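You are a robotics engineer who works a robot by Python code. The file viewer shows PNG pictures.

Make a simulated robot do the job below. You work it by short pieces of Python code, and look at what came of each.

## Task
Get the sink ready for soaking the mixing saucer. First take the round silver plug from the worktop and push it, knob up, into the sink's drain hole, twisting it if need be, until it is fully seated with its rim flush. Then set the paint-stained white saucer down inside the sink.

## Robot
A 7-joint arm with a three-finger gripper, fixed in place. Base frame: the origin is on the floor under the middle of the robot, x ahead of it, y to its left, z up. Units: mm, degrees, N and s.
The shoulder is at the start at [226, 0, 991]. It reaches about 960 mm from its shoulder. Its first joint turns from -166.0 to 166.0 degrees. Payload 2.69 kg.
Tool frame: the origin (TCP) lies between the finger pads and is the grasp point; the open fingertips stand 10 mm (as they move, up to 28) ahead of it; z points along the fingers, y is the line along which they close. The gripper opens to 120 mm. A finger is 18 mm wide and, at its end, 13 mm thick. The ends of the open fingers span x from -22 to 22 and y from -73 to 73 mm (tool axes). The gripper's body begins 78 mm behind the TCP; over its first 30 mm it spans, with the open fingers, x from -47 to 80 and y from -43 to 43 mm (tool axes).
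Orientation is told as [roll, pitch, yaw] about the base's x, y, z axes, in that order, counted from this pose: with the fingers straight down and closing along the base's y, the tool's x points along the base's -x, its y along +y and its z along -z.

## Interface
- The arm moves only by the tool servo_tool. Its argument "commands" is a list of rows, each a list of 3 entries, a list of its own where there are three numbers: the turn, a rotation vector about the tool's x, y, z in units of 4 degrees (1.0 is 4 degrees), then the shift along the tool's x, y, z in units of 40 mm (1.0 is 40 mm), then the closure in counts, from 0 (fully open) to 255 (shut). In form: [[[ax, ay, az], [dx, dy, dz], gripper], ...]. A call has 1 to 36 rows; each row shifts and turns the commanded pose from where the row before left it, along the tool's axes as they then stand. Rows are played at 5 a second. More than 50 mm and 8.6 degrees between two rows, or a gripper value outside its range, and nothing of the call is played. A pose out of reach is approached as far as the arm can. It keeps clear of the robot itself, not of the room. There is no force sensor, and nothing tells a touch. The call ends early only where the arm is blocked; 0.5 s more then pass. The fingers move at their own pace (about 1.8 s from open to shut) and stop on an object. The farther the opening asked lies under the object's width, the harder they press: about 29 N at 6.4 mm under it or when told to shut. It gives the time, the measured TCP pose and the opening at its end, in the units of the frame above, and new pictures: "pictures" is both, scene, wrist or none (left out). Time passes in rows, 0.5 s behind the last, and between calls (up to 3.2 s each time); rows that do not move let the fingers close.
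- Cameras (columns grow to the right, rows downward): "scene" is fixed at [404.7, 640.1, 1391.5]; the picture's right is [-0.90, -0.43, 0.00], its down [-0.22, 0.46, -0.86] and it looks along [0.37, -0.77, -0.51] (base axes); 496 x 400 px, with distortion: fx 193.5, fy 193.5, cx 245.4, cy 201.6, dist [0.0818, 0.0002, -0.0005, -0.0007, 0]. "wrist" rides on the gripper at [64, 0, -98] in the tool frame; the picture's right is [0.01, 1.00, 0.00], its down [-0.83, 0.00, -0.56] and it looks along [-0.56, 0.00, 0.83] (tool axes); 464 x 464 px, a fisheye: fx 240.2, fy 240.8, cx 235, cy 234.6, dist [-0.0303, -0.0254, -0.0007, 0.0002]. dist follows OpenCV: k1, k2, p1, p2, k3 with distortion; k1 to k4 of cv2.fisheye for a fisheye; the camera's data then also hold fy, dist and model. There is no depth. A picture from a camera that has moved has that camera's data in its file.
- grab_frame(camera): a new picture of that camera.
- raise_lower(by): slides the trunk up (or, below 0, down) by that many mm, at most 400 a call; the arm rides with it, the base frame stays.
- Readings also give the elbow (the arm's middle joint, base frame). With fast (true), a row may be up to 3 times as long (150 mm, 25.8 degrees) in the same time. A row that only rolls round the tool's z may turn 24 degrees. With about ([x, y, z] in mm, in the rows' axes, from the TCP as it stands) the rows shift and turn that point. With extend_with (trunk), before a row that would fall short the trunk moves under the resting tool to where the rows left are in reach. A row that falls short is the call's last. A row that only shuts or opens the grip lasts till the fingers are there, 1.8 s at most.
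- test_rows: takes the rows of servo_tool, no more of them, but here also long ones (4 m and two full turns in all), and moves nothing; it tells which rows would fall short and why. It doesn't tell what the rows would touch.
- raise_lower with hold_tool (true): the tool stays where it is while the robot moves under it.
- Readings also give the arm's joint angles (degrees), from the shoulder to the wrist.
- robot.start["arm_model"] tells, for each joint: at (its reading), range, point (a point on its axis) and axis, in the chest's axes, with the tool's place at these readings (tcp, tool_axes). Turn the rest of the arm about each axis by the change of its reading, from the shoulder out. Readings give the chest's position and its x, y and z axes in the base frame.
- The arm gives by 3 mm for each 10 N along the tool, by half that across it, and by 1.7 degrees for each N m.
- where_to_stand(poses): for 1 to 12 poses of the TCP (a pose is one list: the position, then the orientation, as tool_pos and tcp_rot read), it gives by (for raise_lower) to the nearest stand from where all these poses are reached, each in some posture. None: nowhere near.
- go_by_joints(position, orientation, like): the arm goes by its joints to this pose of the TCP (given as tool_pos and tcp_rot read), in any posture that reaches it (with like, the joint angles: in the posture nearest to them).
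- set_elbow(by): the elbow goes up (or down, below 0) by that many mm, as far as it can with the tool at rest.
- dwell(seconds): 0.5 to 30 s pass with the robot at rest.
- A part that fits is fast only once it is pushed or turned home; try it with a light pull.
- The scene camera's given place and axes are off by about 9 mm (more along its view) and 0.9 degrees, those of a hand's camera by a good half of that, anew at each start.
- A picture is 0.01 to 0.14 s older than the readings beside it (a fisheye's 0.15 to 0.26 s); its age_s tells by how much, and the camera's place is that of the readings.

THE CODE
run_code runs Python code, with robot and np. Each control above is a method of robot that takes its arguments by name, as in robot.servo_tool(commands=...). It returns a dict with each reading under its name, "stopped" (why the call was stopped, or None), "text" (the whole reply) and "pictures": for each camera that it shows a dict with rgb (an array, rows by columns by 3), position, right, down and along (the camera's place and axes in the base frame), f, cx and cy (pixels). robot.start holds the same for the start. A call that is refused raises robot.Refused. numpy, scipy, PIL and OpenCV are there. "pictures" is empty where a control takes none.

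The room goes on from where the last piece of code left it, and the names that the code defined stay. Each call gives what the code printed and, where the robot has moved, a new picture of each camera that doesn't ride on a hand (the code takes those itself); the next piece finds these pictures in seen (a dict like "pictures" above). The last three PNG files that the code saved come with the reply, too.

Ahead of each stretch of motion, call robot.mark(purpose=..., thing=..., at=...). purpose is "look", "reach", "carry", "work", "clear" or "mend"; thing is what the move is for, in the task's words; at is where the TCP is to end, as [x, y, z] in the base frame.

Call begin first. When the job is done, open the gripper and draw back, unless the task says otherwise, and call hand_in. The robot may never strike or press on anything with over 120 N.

Request:
begin()

```text
The code runs in /workdir/runs/start0.
clock: 0.0
tool_pos: [345.9, -405.0, 1142.8]
tcp_rot: [-0.1, 0.1, 0.0]
grip_width: 120.0
joint angles: [18.4, 123.8, 61.7, 86.6, 54.0, 115.2, 57.8]
elbow: [491.8, -121.3, 1206.3]
trunk travel left (down, up): [-568.0, 45.0]
chest position: [125.8, -0.5, 991.5]
chest axes: [[1.0, -0.0002, 0.0], [0.0002, 1.0, 0.0], [0.0, 0.0, 1.0]]
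at 0 s; pictures: scene
```

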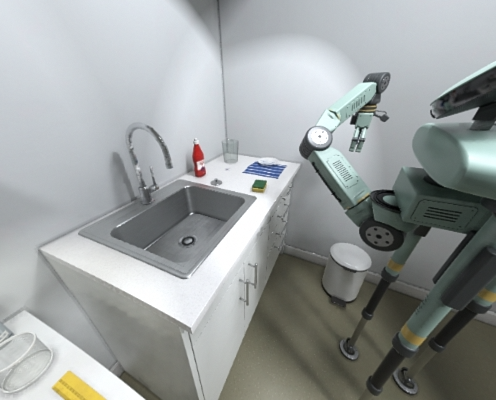

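```python
import numpy as np, cv2
from PIL import Image
print({k:(v if k!='pictures' else list(v.keys())) for k,v in robot.start.items()})
s=robot.grab_frame(camera='scene'); w=robot.grab_frame(camera='wrist')
print(s.keys())
S=s['pictures']['scene']; W=w['pictures']['wrist']
for c in (S,W): print({k:v for k,v in c.items() if k!='rgb'})
Image.fromarray(S['rgb']).resize((496*3,400*3),Image.BICUBIC).save('s.png')
Image.fromarray(S['rgb']).crop((160,120,320,280)).resize((1120,1120),Image.BICUBIC).save('s2.png')
Image.fromarray(W['rgb']).resize((928,928),Image.BICUBIC).save('w.png')
```

```text
{'stopped': None, 'text': 'clock: 0.0\ntool_pos: [345.9, -405.0, 1142.8]\ntcp_rot: [-0.1, 0.1, 0.0]\ngrip_width: 120.0\njoint angles: [18.4, 123.8, 61.7, 86.6, 54.0, 115.2, 57.8]\nelbow: [491.8, -121.3, 1206.3]\ntrunk travel left (down, up): [-568.0, 45.0]\nchest position: [125.8, -0.5, 991.5]\nchest axes: [[1.0, -0.0002, 0.0], [0.0002, 1.0, 0.0], [0.0, 0.0, 1.0]]', 'clock': 0.0, 'tool_pos': [345.9, -405.0, 1142.8], 'tcp_rot': [-0.1, 0.1, 0.0], 'grip_width': 120.0, 'joint angles': [18.4, 123.8, 61.7, 86.6, 54.0, 115.2, 57.8], 'elbow': [491.8, -121.3, 1206.3], 'trunk travel left (down, up)': [-568.0, 45.0], 'chest position': [125.8, -0.5, 991.5], 'chest axes': [[1.0, -0.0002, 0.0], [0.0002, 1.0, 0.0], [0.0, 0.0, 1.0]], 'pictures': ['scene', 'wrist'], 'arm_model': {'at': [18.43, 123.76, 61.68, 86.56, 53.96, 115.16, 57.84], 'range': [[-164.0, 164.0], [-66.0, 124.0], [-147.0, 147.0], [2.0, 147.0], [-164.0, 164.0], [-115.0, 115.0], [-172.0, 172.0]], 'point': [[100.0, 0.0, 100.0], [100.0, 0.0, 0.0], [185.2, -28.4, 60.0], [365.3, -121.2, 214.0], [338.9, -217.1, 281.9], [221.3, -404.7, 386.5], [221.2, -404.7, 316.5]], 'axis': [[0.0, 0.0, -1.0], [-0.3162, -0.9487, 0.0], [0.7887, -0.2629, 0.5557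], [0.3141, -0.6048, -0.7319], [-0.4801, -0.7662, 0.4271], [0.8471, -0.5315, -0.0012], [-0.0022, -0.0011, -1.0]], 'slides': [False, False, False, False, False, False, False], 'tcp': [220.8, -404.9, 151.1], 'tool_axes': [[-1.0, -0.0009, 0.0022], [-0.0009, 1.0, -0.0011], [-0.0022, -0.0011, -1.0]]}}
dict_keys(['stopped', 'text', 'taken', 'pictures'])
{'position': array([ 404.7,  640.1, 1391.5]), 'right': array([-0.9013, -0.4332,  0.    ]), 'down': array([-0.2217,  0.4613, -0.8591]), 'along': array([ 0.3721, -0.7743, -0.5118]), 'f': 193.5, 'cx': 245.4, 'cy': 201.6, 'fy': 193.5, 'dist': array([ 0.0818,  0.0002, -0.0005, -0.0007,  0.    ]), 'model': 'radial', 'age_s': 0.093}
{'position': array([ 282.7, -404.3, 1240.1]), 'right': array([-0.005 ,  1.    , -0.0015]), 'down': array([0.833 , 0.0051, 0.5531]), 'along': array([ 0.5531,  0.0015, -0.833 ]), 'f': 240.2, 'cx': 235.0, 'cy': 234.6, 'fy': 240.8, 'dist': array([-0.0303, -0.0254, -0.0007,  0.0002]), 'model': 'fisheye', 'age_s': 0.224}
at 0 s; pictures: s.png, s2.png, w.png
```

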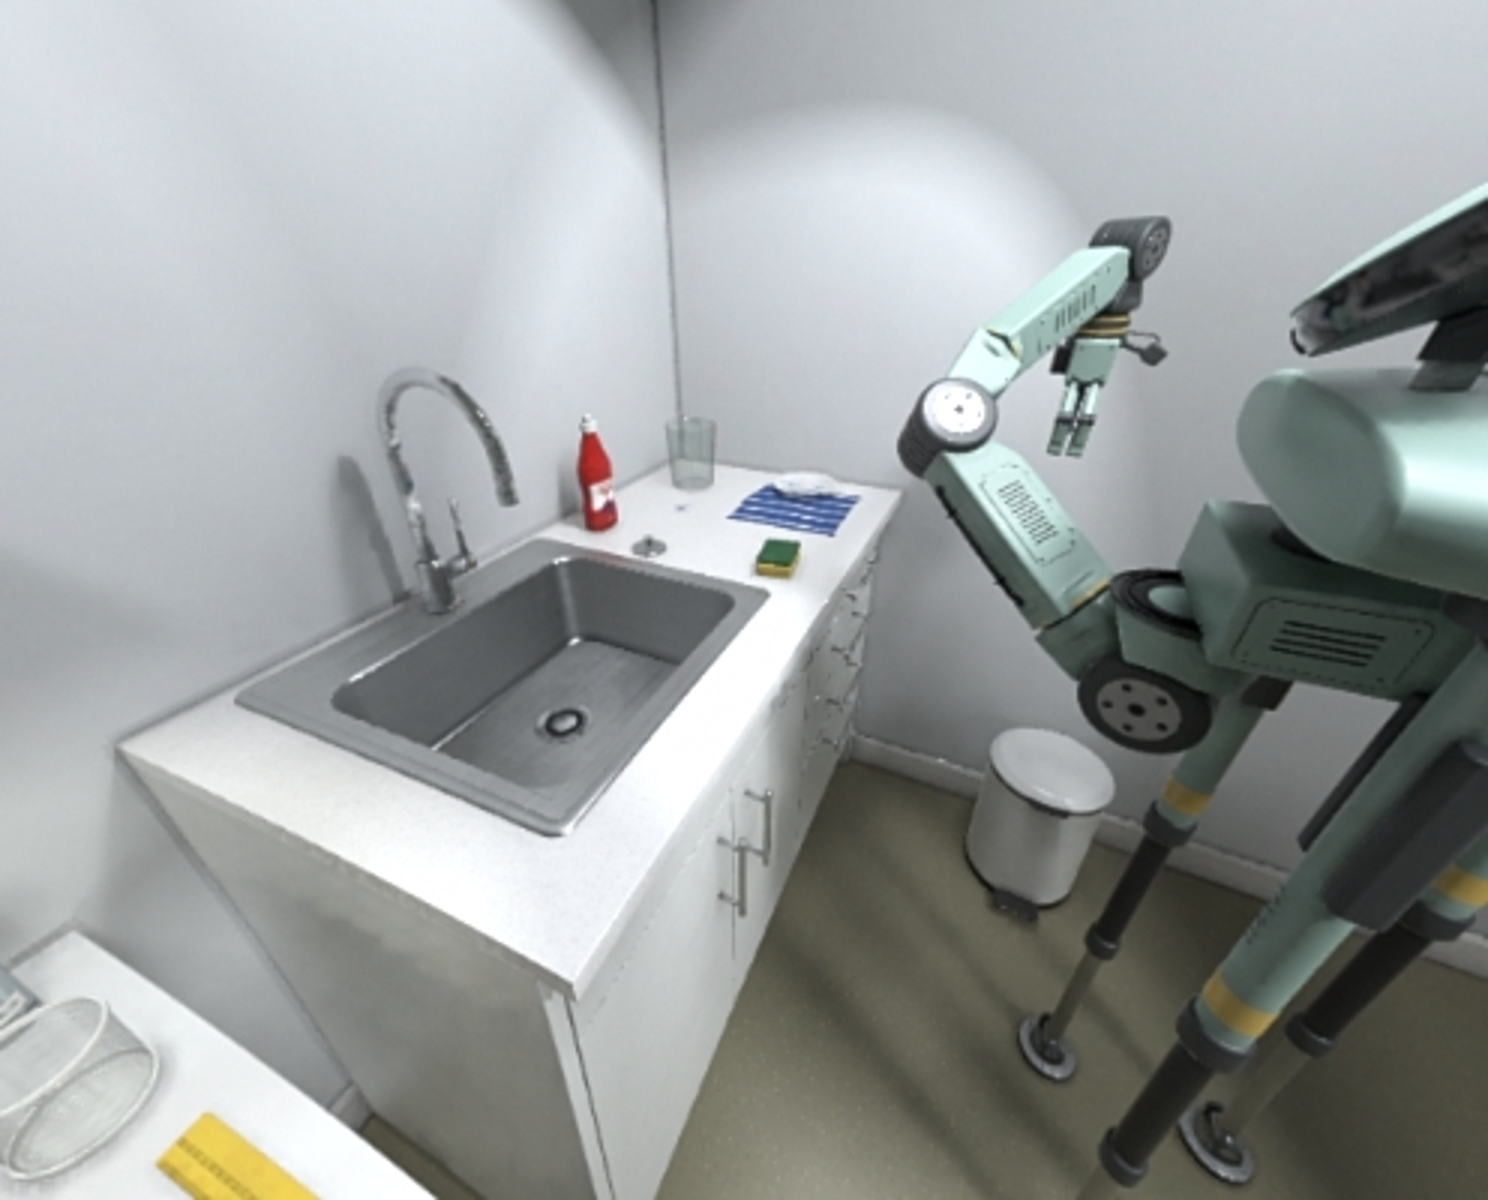

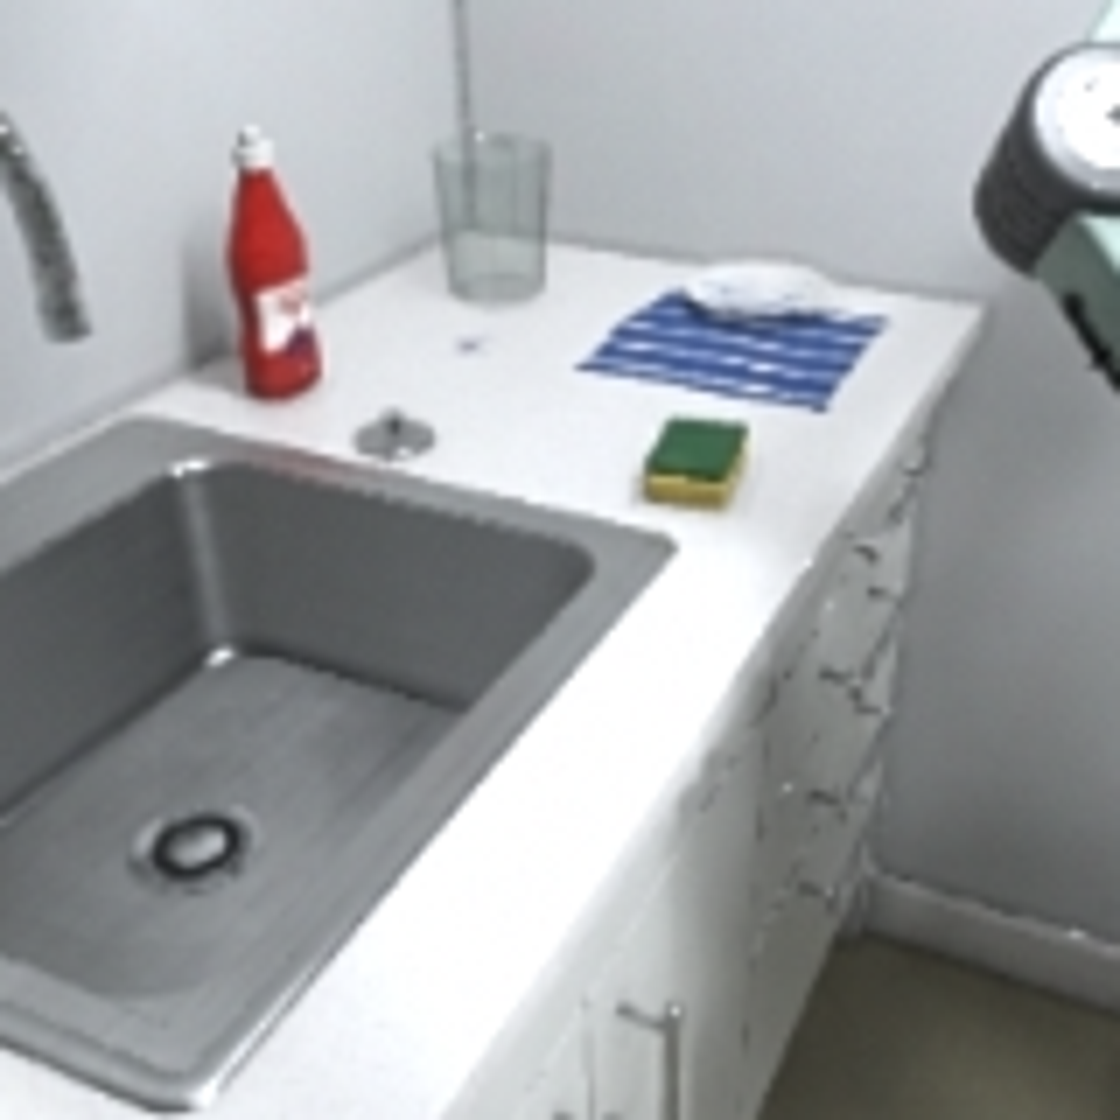

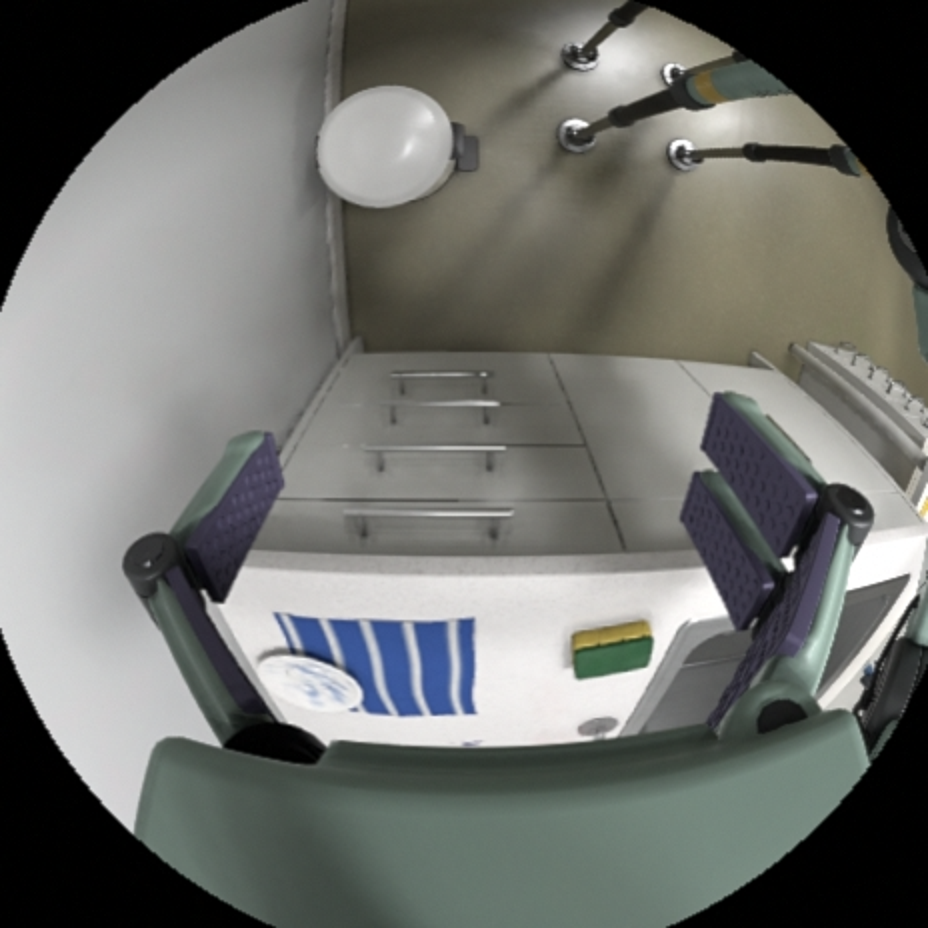

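```python
from scipy.spatial.transform import Rotation as Ro
from scipy.optimize import least_squares
def camR(c): return np.array([c['right'],c['down'],c['along']],float).T
def K(c): return np.array([[c['f'],0,c['cx']],[0,c['fy'],c['cy']],[0,0,1.]])
def ray(c,u,v):
    if c['model']=='fisheye':
        x=(u-c['cx'])/c['f']; y=(v-c['cy'])/c['fy']; td=np.hypot(x,y); t=td; k=c['dist']
        for i in range(30):
            t=td/(1+k[0]*t**2+k[1]*t**4+k[2]*t**6+k[3]*t**8)
        d=np.array([x/td*np.sin(t),y/td*np.sin(t),np.cos(t)]) if td>1e-9 else np.array([0,0,1.])
    else:
        p=cv2.undistortPointsIter(np.array([[[u,v]]],float),K(c),np.array(c['dist'],float),None,None,(3,100,1e-9))[0,0]
        d=np.array([p[0],p[1],1.])
    d=camR(c)@d
    return d/np.linalg.norm(d)
def proj(c,P):
    P=np.atleast_2d(np.array(P,float)); q=(P-c['position'])@camR(c)
    if c['model']=='fisheye':
        r=np.hypot(q[:,0],q[:,1]); t=np.arctan2(r,q[:,2]); k=c['dist']
        td=t*(1+k[0]*t**2+k[1]*t**4+k[2]*t**6+k[3]*t**8)
        return np.c_[c['cx']+c['f']*td*q[:,0]/np.maximum(r,1e-9),c['cy']+c['fy']*td*q[:,1]/np.maximum(r,1e-9)]
    return cv2.projectPoints(q,np.zeros(3),np.zeros(3),K(c),np.array(c['dist'],float))[0][:,0]
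def onz(c,u,v,z):
    d=ray(c,u,v); return c['position']+d*(z-c['position'][2])/d[2]
def tri(obs):
    A=np.zeros((3,3));b=np.zeros(3)
    for c,u,v in obs:
        d=ray(c,u,v);M=np.eye(3)-np.outer(d,d);A+=M;b+=M@c['position']
    P=np.linalg.solve(A,b)
    return P.round(1),[round(float(np.linalg.norm(np.cross(P-c['position'],ray(c,u,v)))),1) for c,u,v in obs]
def crop(c,box,k,name):
    Image.fromarray(c['rgb']).crop(box).resize(((box[2]-box[0])*k,(box[3]-box[1])*k),Image.BICUBIC).save(name)
def s2(u,v): return (S,160+(u+.5)/7-.5,120+(v+.5)/7-.5)
def s3(u,v): return (S,(u+.5)/3-.5,(v+.5)/3-.5)
def w2(u,v): return (W,(u+.5)/2-.5,(v+.5)/2-.5)
print('plug',tri([s2(395,438),w2(598,726)]))
print('cloth corner near',tri([s2(828,410),w2(475,618)]))
print('cloth corner far',tri([s2(578,368),w2(477,713)]))
print('cloth corner 3',tri([s2(888,318),w2(274,613)]))
print('sponge top',tri([s2(698,447),w2(613,657)]))
print('saucer',tri([s2(760,288),w2(310,683)]))
crop(W,(110,280,370,390),5,'w.png')
```

```text
plug (array([ 992.4, -197.4,  915.9]), [3.5, 3.5])
cloth corner near (array([ 688.4, -398.6,  919.1]), [3.4, 3.4])
cloth corner far (array([ 922.5, -393. ,  916.5]), [4.6, 4.6])
cloth corner 3 (array([ 700.6, -630.2,  919.4]), [5.3, 5.3])
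sponge top (array([ 742.7, -238.5,  941.8]), [3.6, 3.6])
saucer (array([ 828.8, -614.6,  935.4]), [5.7, 5.7])
at 0 s; pictures: w.png
```

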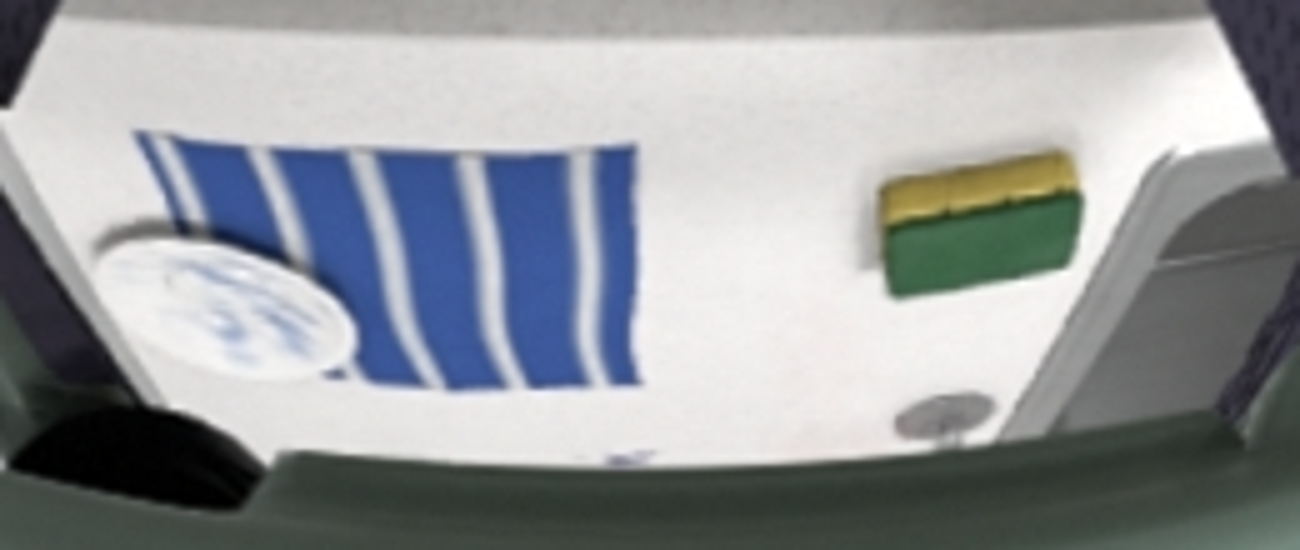

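```python
zt=912
for n,p in dict(ct_near_left=s3(575,987),ct_far_left=s3(117,745),ct_near_right=s3(903,490),ct_far_right=s3(672,462),
  rim_nl=s3(560,838),rim_fl=s3(232,698),rim_fr=s3(540,538),rim_nr=s3(772,592),
  in_fl=s3(325,700),in_fr=s3(563,555),in_nr=s3(742,597),
  bottle=s3(601,524),glass=s3(693,482),tap=s3(440,606),plugL=s2(354,438),plugR=s2(437,438)).items():
    print(n,onz(*p,zt).round(0))
for z in (700,720,740,760,780):
    print(z,'drain',onz(*s2(197,846),z).round(0),'corner fr',onz(*s2(222,655),z).round(0), onz(*s2(152,855),z).round(0), onz(*s2(243,836),z).round(0))
# tap: plane y const
for n,p in dict(top=s3(415,375),tip=s3(510,502),mid=s3(470,405),lever=s3(452,500)).items():
    d=ray(*p); t0=onz(*s3(440,606),zt); 
    print(n,(S['position']+d*(t0[1]-S['position'][1])/d[1]).round(0))
d=ray(*s3(587,413)); b=onz(*s3(601,524),zt); print('bottle top',(S['position']+d*(b[1]-S['position'][1])/d[1]).round(0))
crop(S,(60,110,270,290),6,'s.png')
```

```text
ct_near_left [620. 474. 912.]
ct_far_left [1231.  472.  912.]
ct_near_right [ 630. -745.  912.]
ct_far_right [1246. -700.  912.]
rim_nl [718. 378. 912.]
rim_fl [1212.  379.  912.]
rim_fr [1219. -153.  912.]
rim_nr [ 720. -152.  912.]
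in_fl [1111.  338.  912.]
in_fr [1128. -111.  912.]
in_nr [ 758. -114.  912.]
bottle [1156. -264.  912.]
glass [1114. -582.  912.]
tap [1176.  119.  912.]
plugL [1033. -195.  912.]
plugR [ 971. -225.  912.]
700 drain [1006.   78.  700.] corner fr [1153. -130.  700.] [1030.   99.  700.] [983.  55. 700.]
720 drain [989.  94. 720.] corner fr [1132. -108.  720.] [1012.  115.  720.] [966.  72. 720.]
740 drain [972. 110. 740.] corner fr [1110.  -85.  740.] [993. 130. 740.] [949.  89. 740.]
760 drain [954. 127. 760.] corner fr [1088.  -63.  760.] [975. 146. 760.] [933. 106. 760.]
780 drain [937. 143. 780.] corner fr [1067.  -41.  780.] [957. 162. 780.] [916. 123. 780.]
top [1086.  119. 1259.]
tip [ 979.  119. 1118.]
mid [1008.  119. 1234.]
lever [1084.  119. 1103.]
bottle top [1153. -264. 1136.]
at 0 s; pictures: s.png
```

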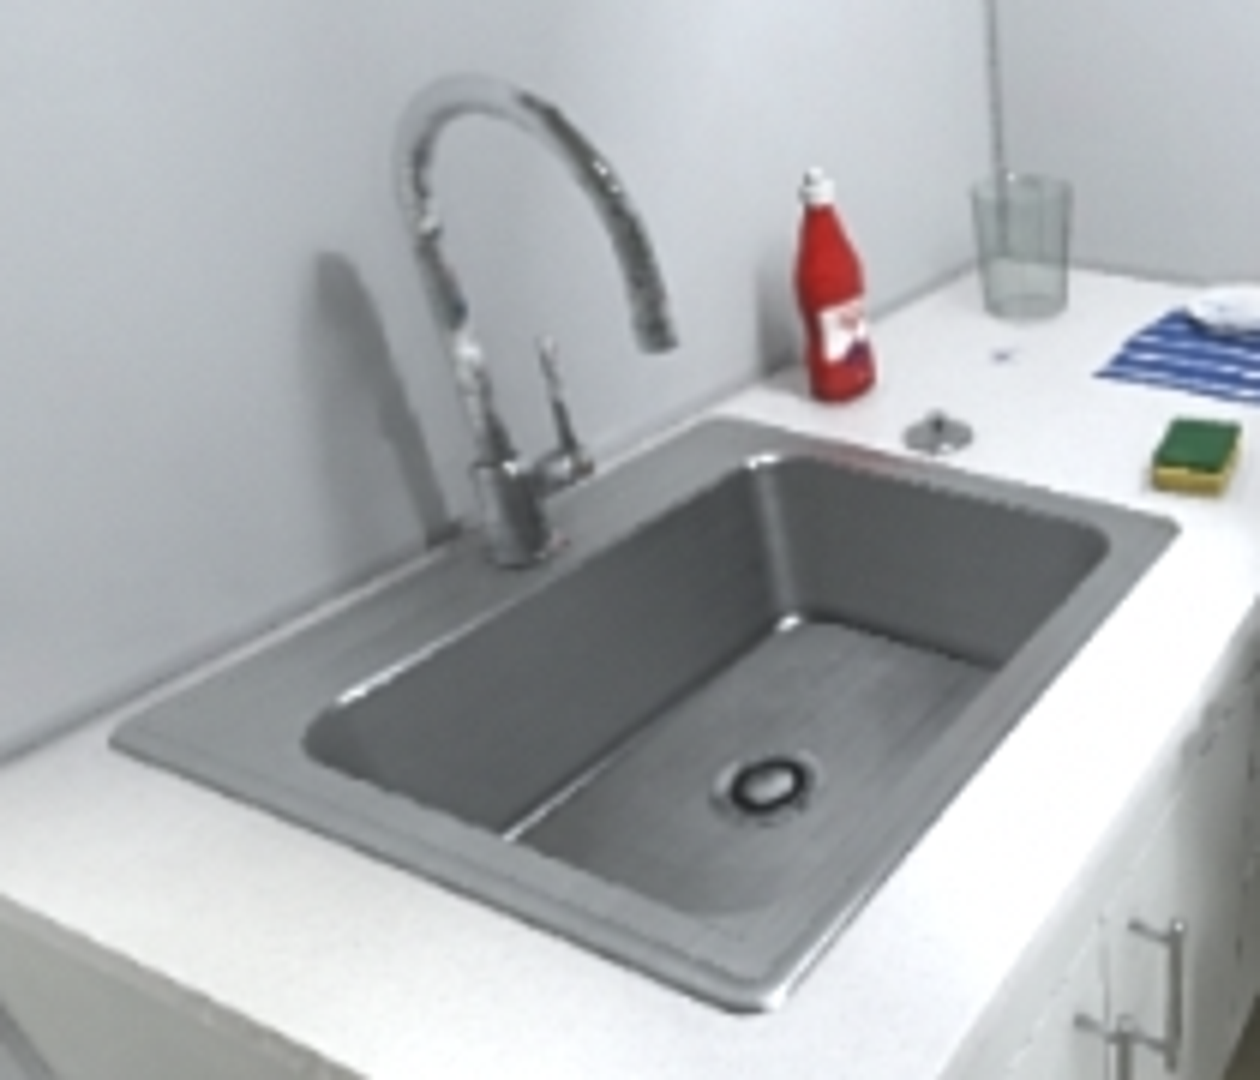

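```python
R0=np.diag([-1.,1,-1])
def RR(r,p,y): return Ro.from_euler('xyz',[r,p,y],degrees=True).as_matrix()@R0
def rpy(R): return Ro.from_matrix(R@R0).as_euler('xyz',degrees=True)
cmd=dict(p=np.array(robot.start['tool_pos'],float),R=RR(*robot.start['tcp_rot']),g=0)
def rows_from(poses,start=None):
    p,R=(cmd['p'],cmd['R']) if start is None else start
    out=[]
    for q,Q,g in poses:
        d=R.T@(np.array(q)-p); wv=Ro.from_matrix(R.T@Q).as_rotvec(degrees=True)
        out.append([[float(x) for x in wv/4],[float(x) for x in d/40],int(round(g))]); p,R=np.array(q,float),Q
    return out
from scipy.interpolate import PchipInterpolator, CubicSpline
from scipy.spatial.transform import Slerp
def path(wps,v=38,wmax=6.5,g=None,n=None,ease=True,start=None):
    # wps: list of (pos,R); smooth curve from the commanded pose through them
    p0,Rs=(cmd['p'],cmd['R']) if start is None else start
    P=np.array([p0]+[np.array(a[0],float) for a in wps]); Rl=[Rs]+[a[1] for a in wps]
    seg=[max(np.linalg.norm(P[i+1]-P[i])/v,np.degrees(Ro.from_matrix(Rl[i].T@Rl[i+1]).magnitude())/wmax,1e-3) for i in range(len(wps))]
    T=np.r_[0,np.cumsum(seg)]
    f=PchipInterpolator(T,P); sl=Slerp(T,Ro.from_matrix(np.array(Rl)))
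    if n is None: n=int(np.ceil(T[-1]))+(2 if ease else 0)
    wt=np.ones(n)
    if ease and n>=4: wt[0]=wt[-1]=.35; wt[1]=wt[-2]=.75
    ts=np.minimum(np.cumsum(wt)/wt.sum()*T[-1],T[-1])
    g1=cmd['g'] if g is None else g
    return [(f(t),sl(t).as_matrix(),g1) for t in ts]
log=[]; views=[]
def show(r):
    print({k:r[k] for k in ('stopped','clock','tool_pos','tcp_rot','grip_width','joint angles','elbow','chest position') if k in r})
def go(poses,pics='wrist',**kw):
    rows=rows_from(poses)
    r=robot.servo_tool(commands=rows,**kw)
    cmd.update(p=np.array(poses[-1][0],float),R=poses[-1][1],g=poses[-1][2])
    show(r); print('cmd',cmd['p'].round(1),rpy(cmd['R']).round(1),'err',(np.array(r['tool_pos'])-cmd['p']).round(1))
    if r['stopped']: print(r['text'])
    log.append(r); return r
def snap(name='w.png',k=2):
    c=robot.grab_frame(camera='wrist')['pictures']['wrist']; c=dict(c)
    c['tp']=np.array(log[-1]['tool_pos']); c['tR']=RR(*log[-1]['tcp_rot']); views.append(c)
    crop(c,(0,0,464,464),k,name); print('view',len(views)-1); return c
W=dict(W); W['tp']=cmd['p'].copy(); W['tR']=cmd['R'].copy(); views.append(W)
for tilt in (15,20,25,30):
    R=RR(0,-tilt,-14); tip=np.array([992,-197,930.]); t=tip-26*R[:,2]
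    R2=RR(0,-tilt,8); t2=np.array([972,110,748.])-26*R2[:,2]
    print(tilt,robot.where_to_stand(poses=[list(t)+[0,-tilt,-14]])['text'],'|',robot.where_to_stand(poses=[list(t2)+[0,-tilt,8]])['text'])
pp=path([((600,-330,1140),RR(0,-10,-7)),((830,-225,1085),RR(0,-20,-14))])
print(len(pp)); print(robot.test_rows(commands=rows_from(pp))['text'])
```

```text
15 by: None | by: 0.0
20 by: None | by: 0.0
25 by: None | by: 0.0
30 by: 0.0 | by: 0.0
16
every row is in reach
at 0 s; pictures: scene
```

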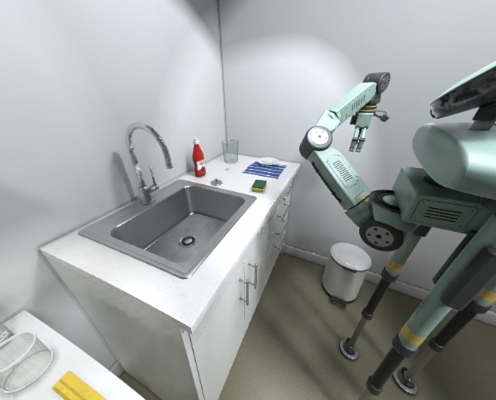

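```python
robot.mark(purpose='reach',thing='round silver plug',at=[870,-205,1050])
pp=path([((620,-315,1130),RR(0,-12,-7)),((870,-205,1050),RR(0,-25,-14))],g=90)
pp=[(p,R,90*min(1,(i+1)/12)) for i,(p,R,g) in enumerate(pp)]
t=robot.test_rows(commands=rows_from(pp))['text']; print(t)
if 'every row' in t:
    r=go(pp); c=snap()
```

```text
every row is in reach
{'stopped': None, 'clock': 4.1, 'tool_pos': [871.5, -204.6, 1047.7], 'tcp_rot': [-0.4, -24.9, -13.7], 'grip_width': 77.7, 'joint angles': [-17.3, 108.7, 72.5, 67.0, 94.4, 93.3, 142.5], 'elbow': [557.9, 68.5, 1119.4], 'chest position': [125.8, -0.5, 991.6]}
cmd [ 870. -205. 1050.] [ -0. -25. -14.] err [ 1.5  0.4 -2.3]
view 1
at 4 s; pictures: scene, w.png
```

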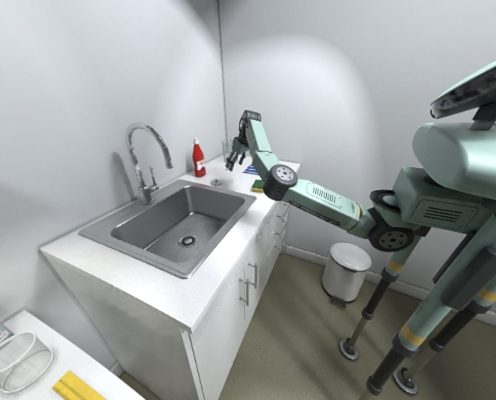

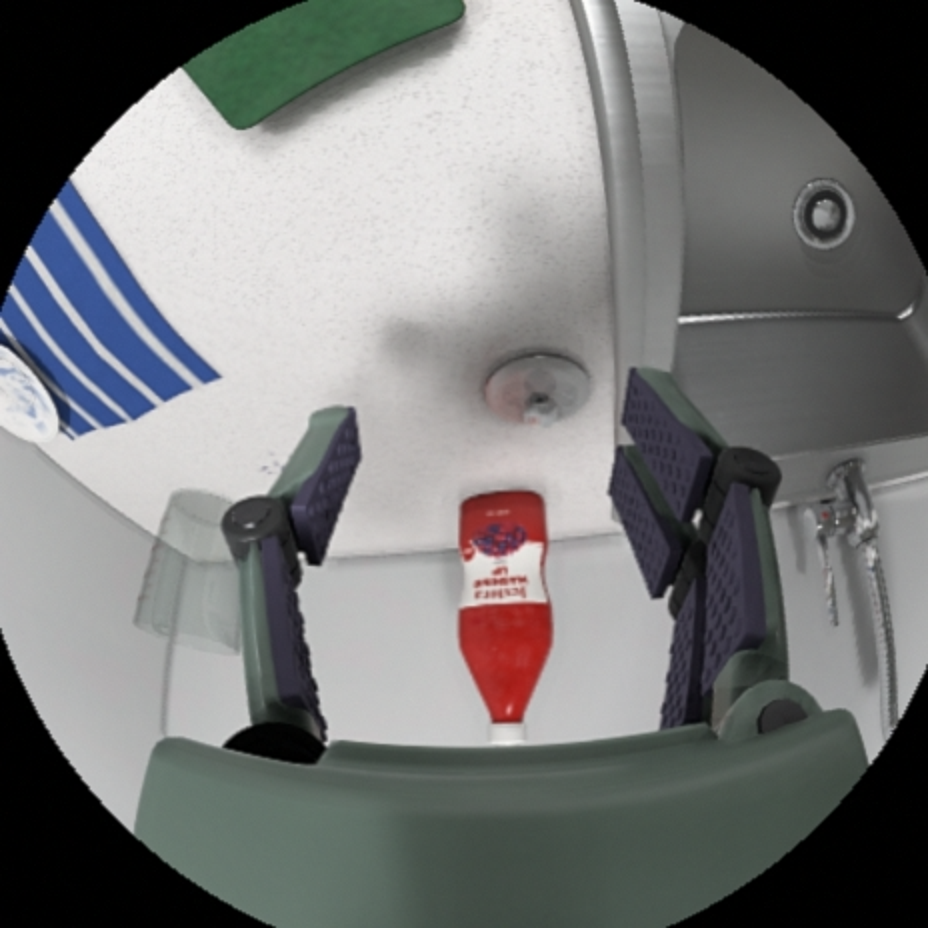

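```python
c=views[1]
def multi(c,n=4):
    return np.mean([robot.grab_frame(camera=c)['pictures'][c]['rgb'].astype(float) for i in range(n)],0)
c['avg']=multi('wrist',6)
def zoom(c,box,k,name,rot=False,gain=None):
    a=c.get('avg',c['rgb']).astype(np.float32)[box[1]:box[3],box[0]:box[2]]
    a=cv2.resize(a,None,fx=k,fy=k,interpolation=cv2.INTER_CUBIC)
    if gain: a=(a-gain[0])*255/(gain[1]-gain[0])
    Image.fromarray(np.clip(a,0,255).astype(np.uint8)).save(name)
zoom(c,(230,160,310,230),12,'a.png',gain=(40,220))
zoom(c,(380,75,445,140),14,'b.png')
S['avg']=multi('scene',8)
zoom(S,(200,168,232,194),24,'c.png')
print(c['position'],c['age_s'])
```

```text
[ 774.9 -182.8 1111.8] 0.226
at 4 s; pictures: a.png, b.png, c.png
```

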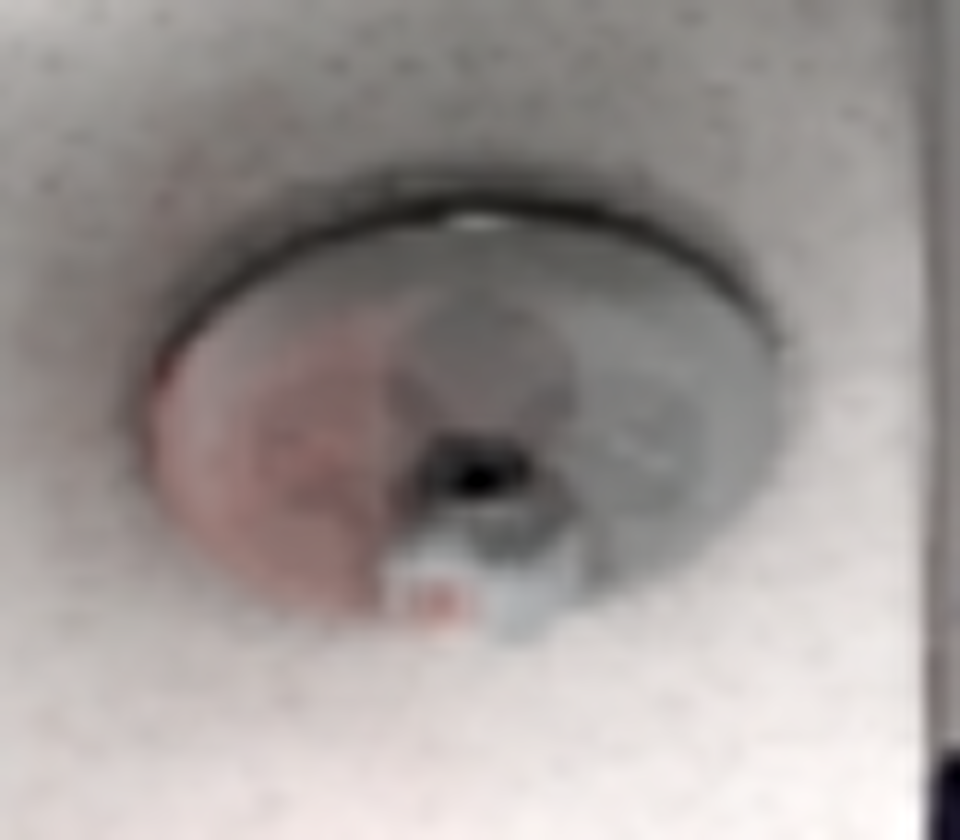

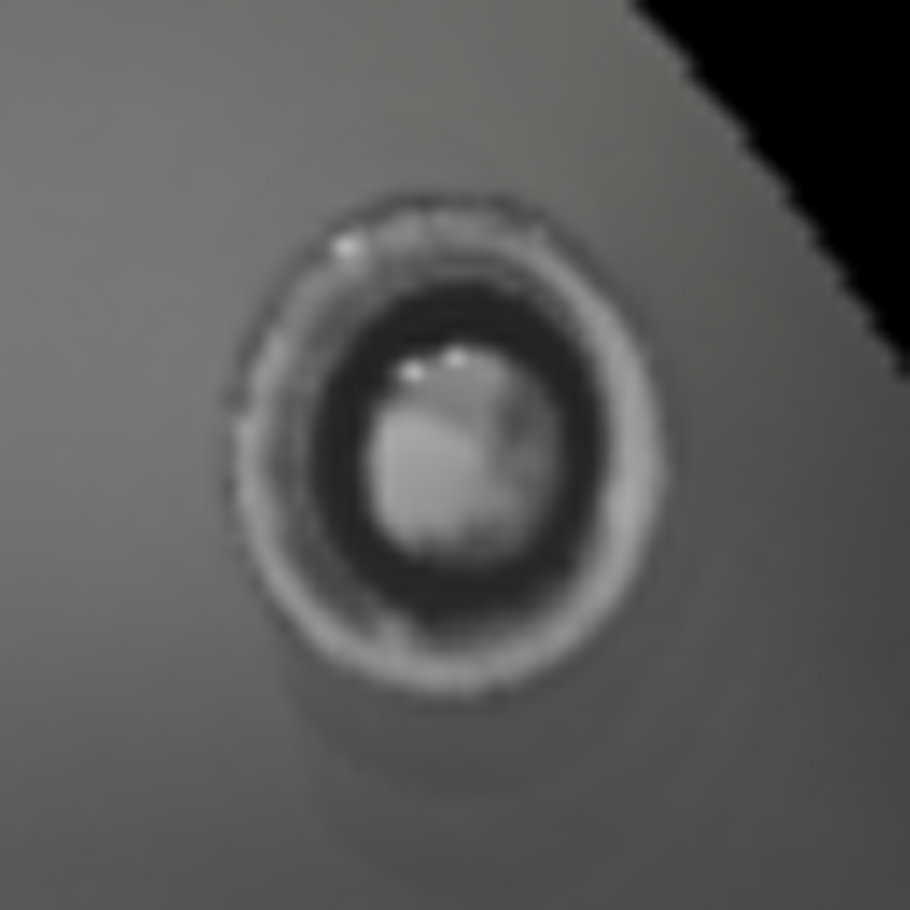

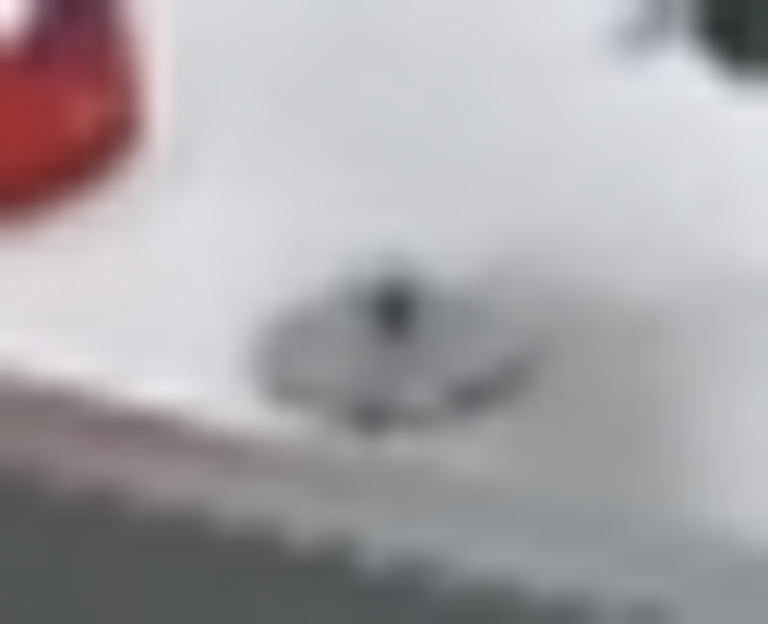

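```python
def zp(c,box,k,u,v): return (c,box[0]+(u+.5)/k-.5,box[1]+(v+.5)/k-.5)
c=views[1]
A=lambda u,v: zp(c,(230,160),12,u,v); B=lambda u,v: zp(c,(380,75),14,u,v); C=lambda u,v: zp(S,(200,168),24,u,v)
def v1(u,v): return (views[1],(u+.5)/2-.5,(v+.5)/2-.5)
print('plug disc',tri([A(468,418),C(397,352)]),tri([A(468,418),w2(598,726)]))
print('drain',tri([B(450,445),s2(195,846)]))
print('cloth far',tri([v1(221,377),s2(578,368)]),tri([v1(221,377),w2(477,713)]))
print('spot',tri([v1(271,464),s2(470,346)]),tri([v1(271,464),w2(472,744)]))
for z in (915,920,925):
    pts=np.array([onz(*A(u,v),z) for u,v in [(152,430),(200,335),(300,255),(475,212),(650,240),(740,300),(785,390),(755,490),(680,560),(300,610),(200,545)]])
    s=least_squares(lambda q:np.hypot(*(pts[:,:2]-q[:2]).T)-q[2],[990,-200,30]); print(z,s.x.round(1),s.fun.round(1))
for z in (730,740,750):
  for nm,L in (('flange',[(232,440),(280,280),(450,205),(590,285),(668,470),(600,630),(460,697),(300,620)]),('dark',[(312,450),(360,325),(460,280),(570,340),(610,460),(560,590),(460,622),(360,585)]),('in',[(367,460),(395,370),(470,345),(545,390),(562,460),(530,545),(465,568),(395,535)])):
    pts=np.array([onz(*B(u,v),z) for u,v in L])
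    s=least_squares(lambda q:np.hypot(*(pts[:,:2]-q[:2]).T)-q[2],[970,100,30]); print(z,nm,s.x.round(1),s.fun.round(1))
for z in (930,935,940,945): print(z,onz(*A(485,575),z).round(1),np.linalg.norm(onz(*A(385,580),z)-onz(*A(588,560),z)).round(1))
print('tap base',tri([v1(848,478),s3(440,606)]),'lever top',tri([v1(834,624),s3(452,500)]))
zoom(c,(0,0,464,464),3,'w.png')
```

```text
plug disc (array([ 993.5, -195.8,  921.5]), [2.0, 2.0]) (array([1009. , -194.3,  907.3]), [3.6, 3.6])
drain (array([972.5, 114. , 744.9]), [3.0, 3.0])
cloth far (array([ 919. , -374.7,  930.9]), [4.2, 4.2]) (array([ 937.8, -393.9,  908.4]), [4.7, 4.7])
spot (array([1062.7, -435.9,  902.1]), [1.5, 1.5]) (array([1021. , -400. ,  925.9]), [4.4, 4.4])
915 [1007.3 -196.5   33.5] [-0.  -0.8 -0.1  0.2  0.3  0.2  0.2 -0.3 -0.6  0.8  0. ]
920 [1001.4 -196.2   32.7] [-0.  -0.7 -0.1  0.2  0.3  0.2  0.2 -0.3 -0.6  0.8  0. ]
925 [ 995.5 -195.8   31.8] [-0.  -0.7 -0.1  0.2  0.3  0.2  0.2 -0.3 -0.6  0.8  0. ]
730 flange [986.2 130.8  46. ] [ 0.1  2.6  0.1 -2.9  1.1  1.4  0.3 -2.6]
730 dark [985.8 132.1  32.2] [-0.3  0.7  0.4 -0.9 -0.4  1.6 -0.7 -0.4]
730 in [985.8 132.1  21.2] [-0.3  1.1 -0.4 -0.3 -0.4  1.  -0.1 -0.6]
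740 flange [980.7 122.6  44.8] [ 0.1  2.5  0.1 -2.9  1.   1.3  0.3 -2.5]
740 dark [980.3 123.8  31.4] [-0.3  0.7  0.4 -0.9 -0.4  1.6 -0.7 -0.3]
740 in [980.3 123.8  20.6] [-0.3  1.1 -0.4 -0.3 -0.4  1.  -0.1 -0.6]
750 flange [975.2 114.4  43.6] [ 0.1  2.5  0.1 -2.8  1.   1.3  0.3 -2.4]
750 dark [974.8 115.6  30.5] [-0.3  0.7  0.4 -0.9 -0.4  1.5 -0.7 -0.3]
750 in [974.8 115.6  20.1] [-0.3  1.  -0.4 -0.3 -0.4  1.  -0.1 -0.6]
930 [1011.6 -196.6  930. ] 21.1
935 [1005.1 -196.3  935. ] 20.6
940 [ 998.6 -195.9  940. ] 20.0
945 [ 992.1 -195.5  945. ] 19.4
tap base (array([1175.2,  120.4,  918.9]), [5.6, 5.6]) lever top (array([1171.6,   51.3, 1066.4]), [0.7, 0.7])
at 4 s; pictures: w.png
```

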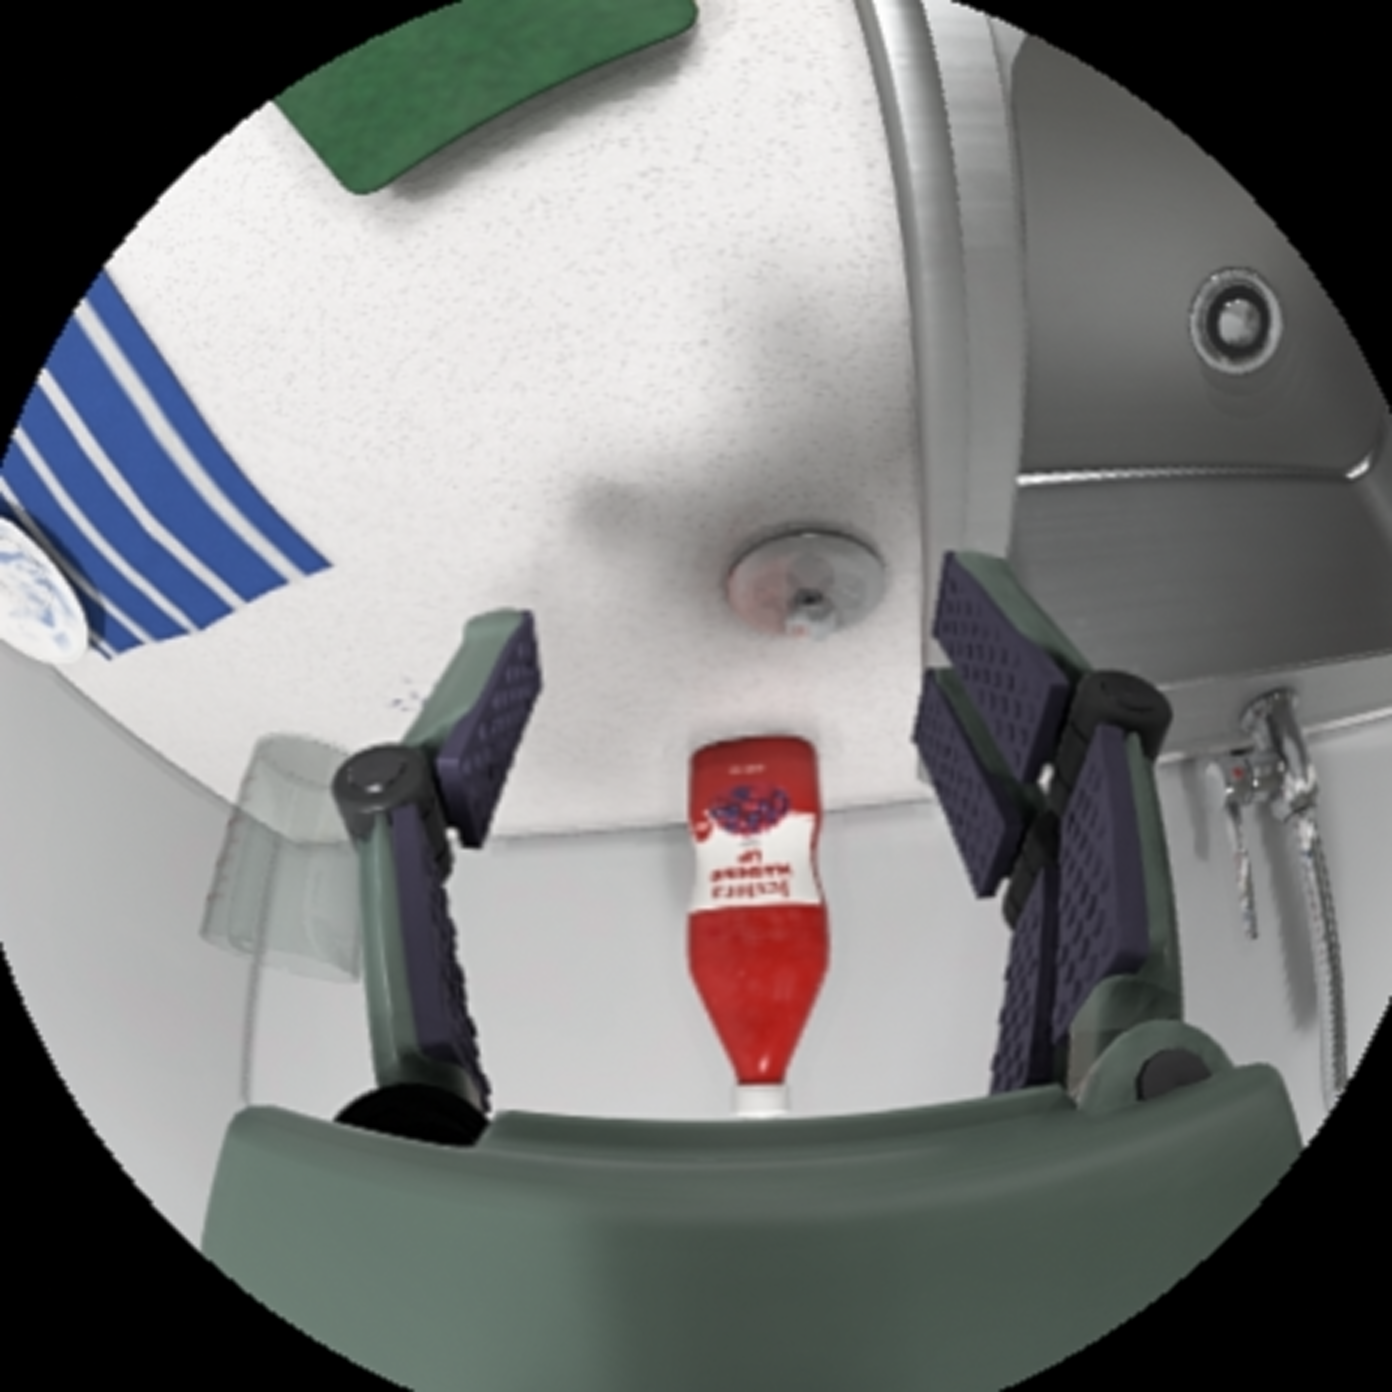

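```python
for tilt in (22,24,26,28,30,32,35):
    R=RR(0,-tilt,-14); tip=np.array([1003,-196,929.]); t=tip-27*R[:,2]
    wr=t-235.4*R[:,2]
    print(tilt,t.round(0),'wrist dist',np.linalg.norm(wr-[226,0,991.5]).round(0),np.linalg.norm(wr-[226,0,1036.5]).round(0),robot.test_rows(commands=rows_from([(t,R,150)]))['text'])
```

```text
22 [ 993. -194.  954.] wrist dist 726.0 716.0 every row is in reach
24 [ 992. -193.  954.] wrist dist 717.0 707.0 every row is in reach
26 [ 992. -193.  953.] wrist dist 708.0 698.0 every row is in reach
28 [ 991. -193.  953.] wrist dist 699.0 689.0 every row is in reach
30 [ 990. -193.  952.] wrist dist 690.0 681.0 every row is in reach
32 [ 989. -193.  952.] wrist dist 681.0 672.0 every row is in reach
35 [ 988. -192.  951.] wrist dist 668.0 660.0 every row is in reach
at 4 s; pictures: scene
```

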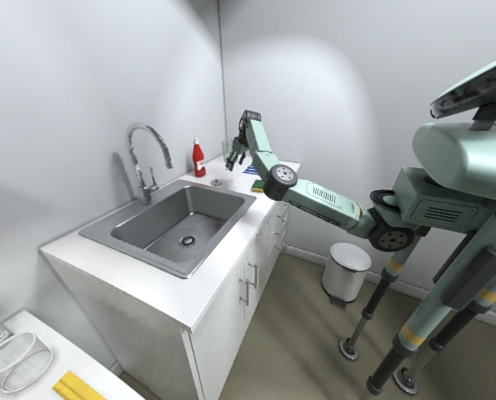

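```python
def toolcam(c):
    d=dict(c); R=c['tR']; d['position']=R.T@(c['position']-c['tp'])
    for k in ('right','down','along'): d[k]=R.T@c[k]
    return d
for i in (0,1):
    T=toolcam(views[i]); print({k:T[k].round(4) for k in ('position','right','down','along')})
zoom(views[1],(140,190,200,290),10,'a.png',gain=(0,200)); zoom(views[1],(295,175,375,305),8,'b.png',gain=(0,200))
def ony(T,u,v,y):
    d=ray(T,u,v); return T['position']+d*(y-T['position'][1])/d[1]
for u,v,s in [(528,610,-1),(543,684,-1),(946,552,1),(933,636,1),(929,670,1),(914,738,1)]:
    print(ony(T,(u+.5)/3-.5,(v+.5)/3-.5,s*38.85).round(1))
```

```text
{'position': array([ 63.3697,   0.5304, -97.1906]), 'right': array([ 5.e-03,  1.e+00, -2.e-04]), 'down': array([-0.832 ,  0.0041, -0.5546]), 'along': array([-0.5546,  0.003 ,  0.832 ])}
{'position': array([ 62.8223,  -2.3957, -99.816 ]), 'right': array([ 0.005,  1.   , -0.002]), 'down': array([-0.8315,  0.003 , -0.5555]), 'along': array([-0.5554,  0.0043,  0.8315])}
[ -1.8 -38.8  32.2]
[-22.9 -38.8  36.8]
[20.5 38.8 10.5]
[ 4.3 38.8 10.2]
[-2.1 38.8  9.1]
[-18.1  38.8   9.9]
at 4 s; pictures: a.png, b.png
```

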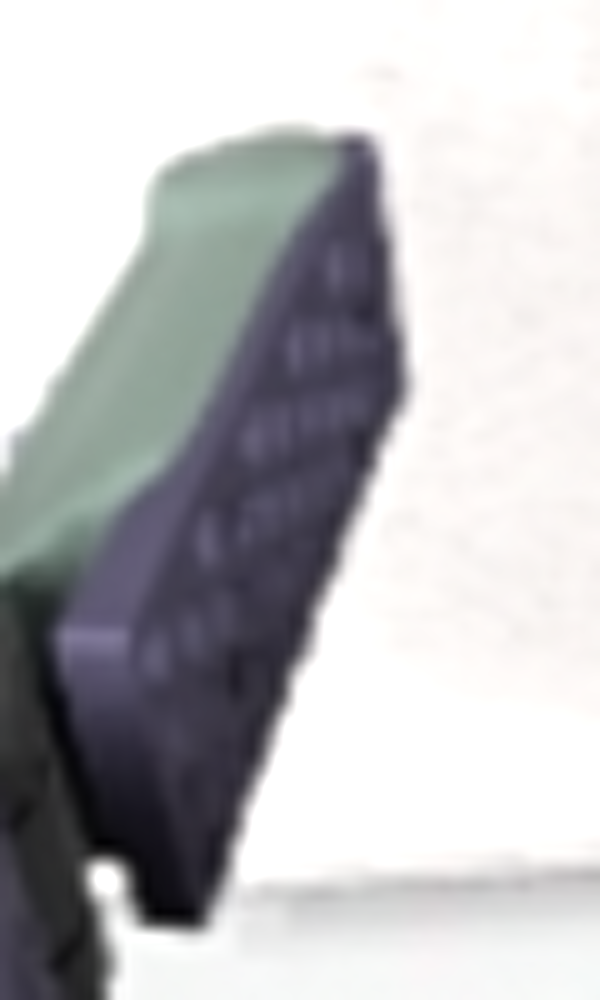

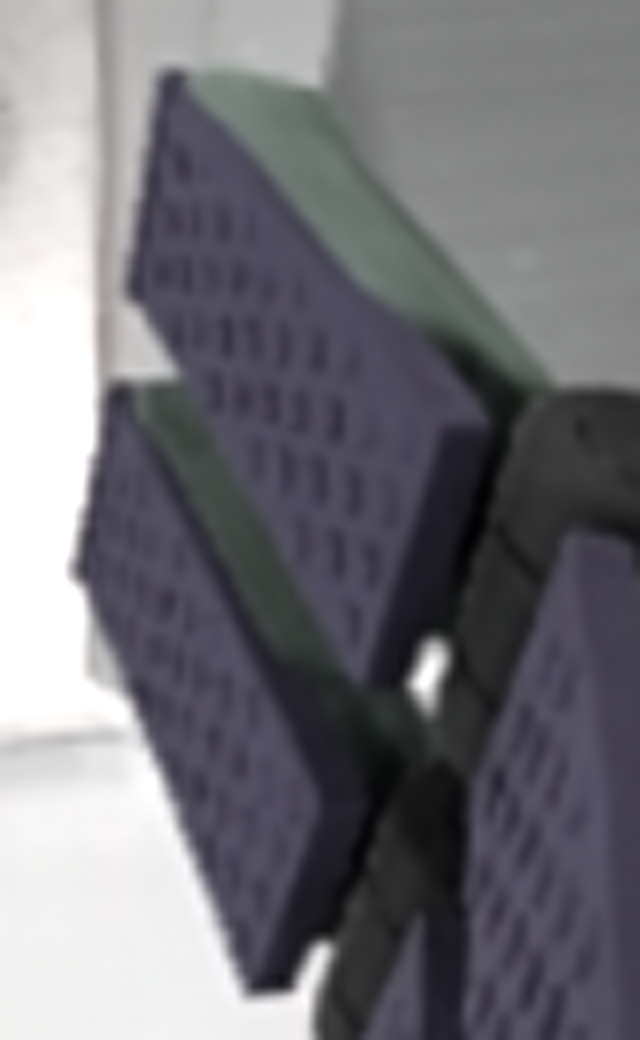

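```python
g=robot.grab_frame(camera='wrist'); print(g['text'],g['taken']); c=g['pictures']['wrist']; print({k:v for k,v in c.items() if k!='rgb'})
print(log[-1]['text'])
c0=robot.start['pictures']['wrist']; print({k:v for k,v in c0.items() if k!='rgb'})
print(np.abs(c['rgb'].astype(float)-views[1]['rgb']).mean())
```

```text
taken 
{'position': array([ 774.9, -182.8, 1111.8]), 'right': array([ 0.2345,  0.9721, -0.0066]), 'down': array([ 0.5072, -0.1166,  0.8539]), 'along': array([ 0.8292, -0.2037, -0.5204]), 'f': 240.2, 'cx': 235.0, 'cy': 234.6, 'fy': 240.8, 'dist': array([-0.0303, -0.0254, -0.0007,  0.0002]), 'model': 'fisheye', 'age_s': 0.226}
clock: 4.1
tool_pos: [871.5, -204.6, 1047.7]
tcp_rot: [-0.4, -24.9, -13.7]
grip_width: 77.7
joint angles: [-17.3, 108.7, 72.5, 67.0, 94.4, 93.3, 142.5]
elbow: [557.9, 68.5, 1119.4]
joints allow a turn about the tool's z of: [30.0, -320.0]
trunk travel left (down, up): [-568.0, 45.0]
chest position: [125.8, -0.5, 991.6]
chest axes: [[1.0, 0.0001, 0.0], [-0.0001, 1.0, 0.0001], [0.0, -0.0001, 1.0]]
{'position': array([ 282.7, -404.3, 1240.1]), 'right': array([-0.005 ,  1.    , -0.0015]), 'down': array([0.833 , 0.0051, 0.5531]), 'along': array([ 0.5531,  0.0015, -0.833 ]), 'f': 240.2, 'cx': 235.0, 'cy': 234.6, 'fy': 240.8, 'dist': array([-0.0303, -0.0254, -0.0007,  0.0002]), 'model': 'fisheye', 'age_s': 0.224}
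6.634100649028934
at 4 s; pictures: none, as the robot has not moved
```

```python
zoom(views[0],(80,205,150,310),10,'a.png',gain=(0,200)); zoom(views[0],(330,188,420,325),8,'b.png',gain=(0,200))
```

```text
at 4 s; pictures: a.png, b.png
```

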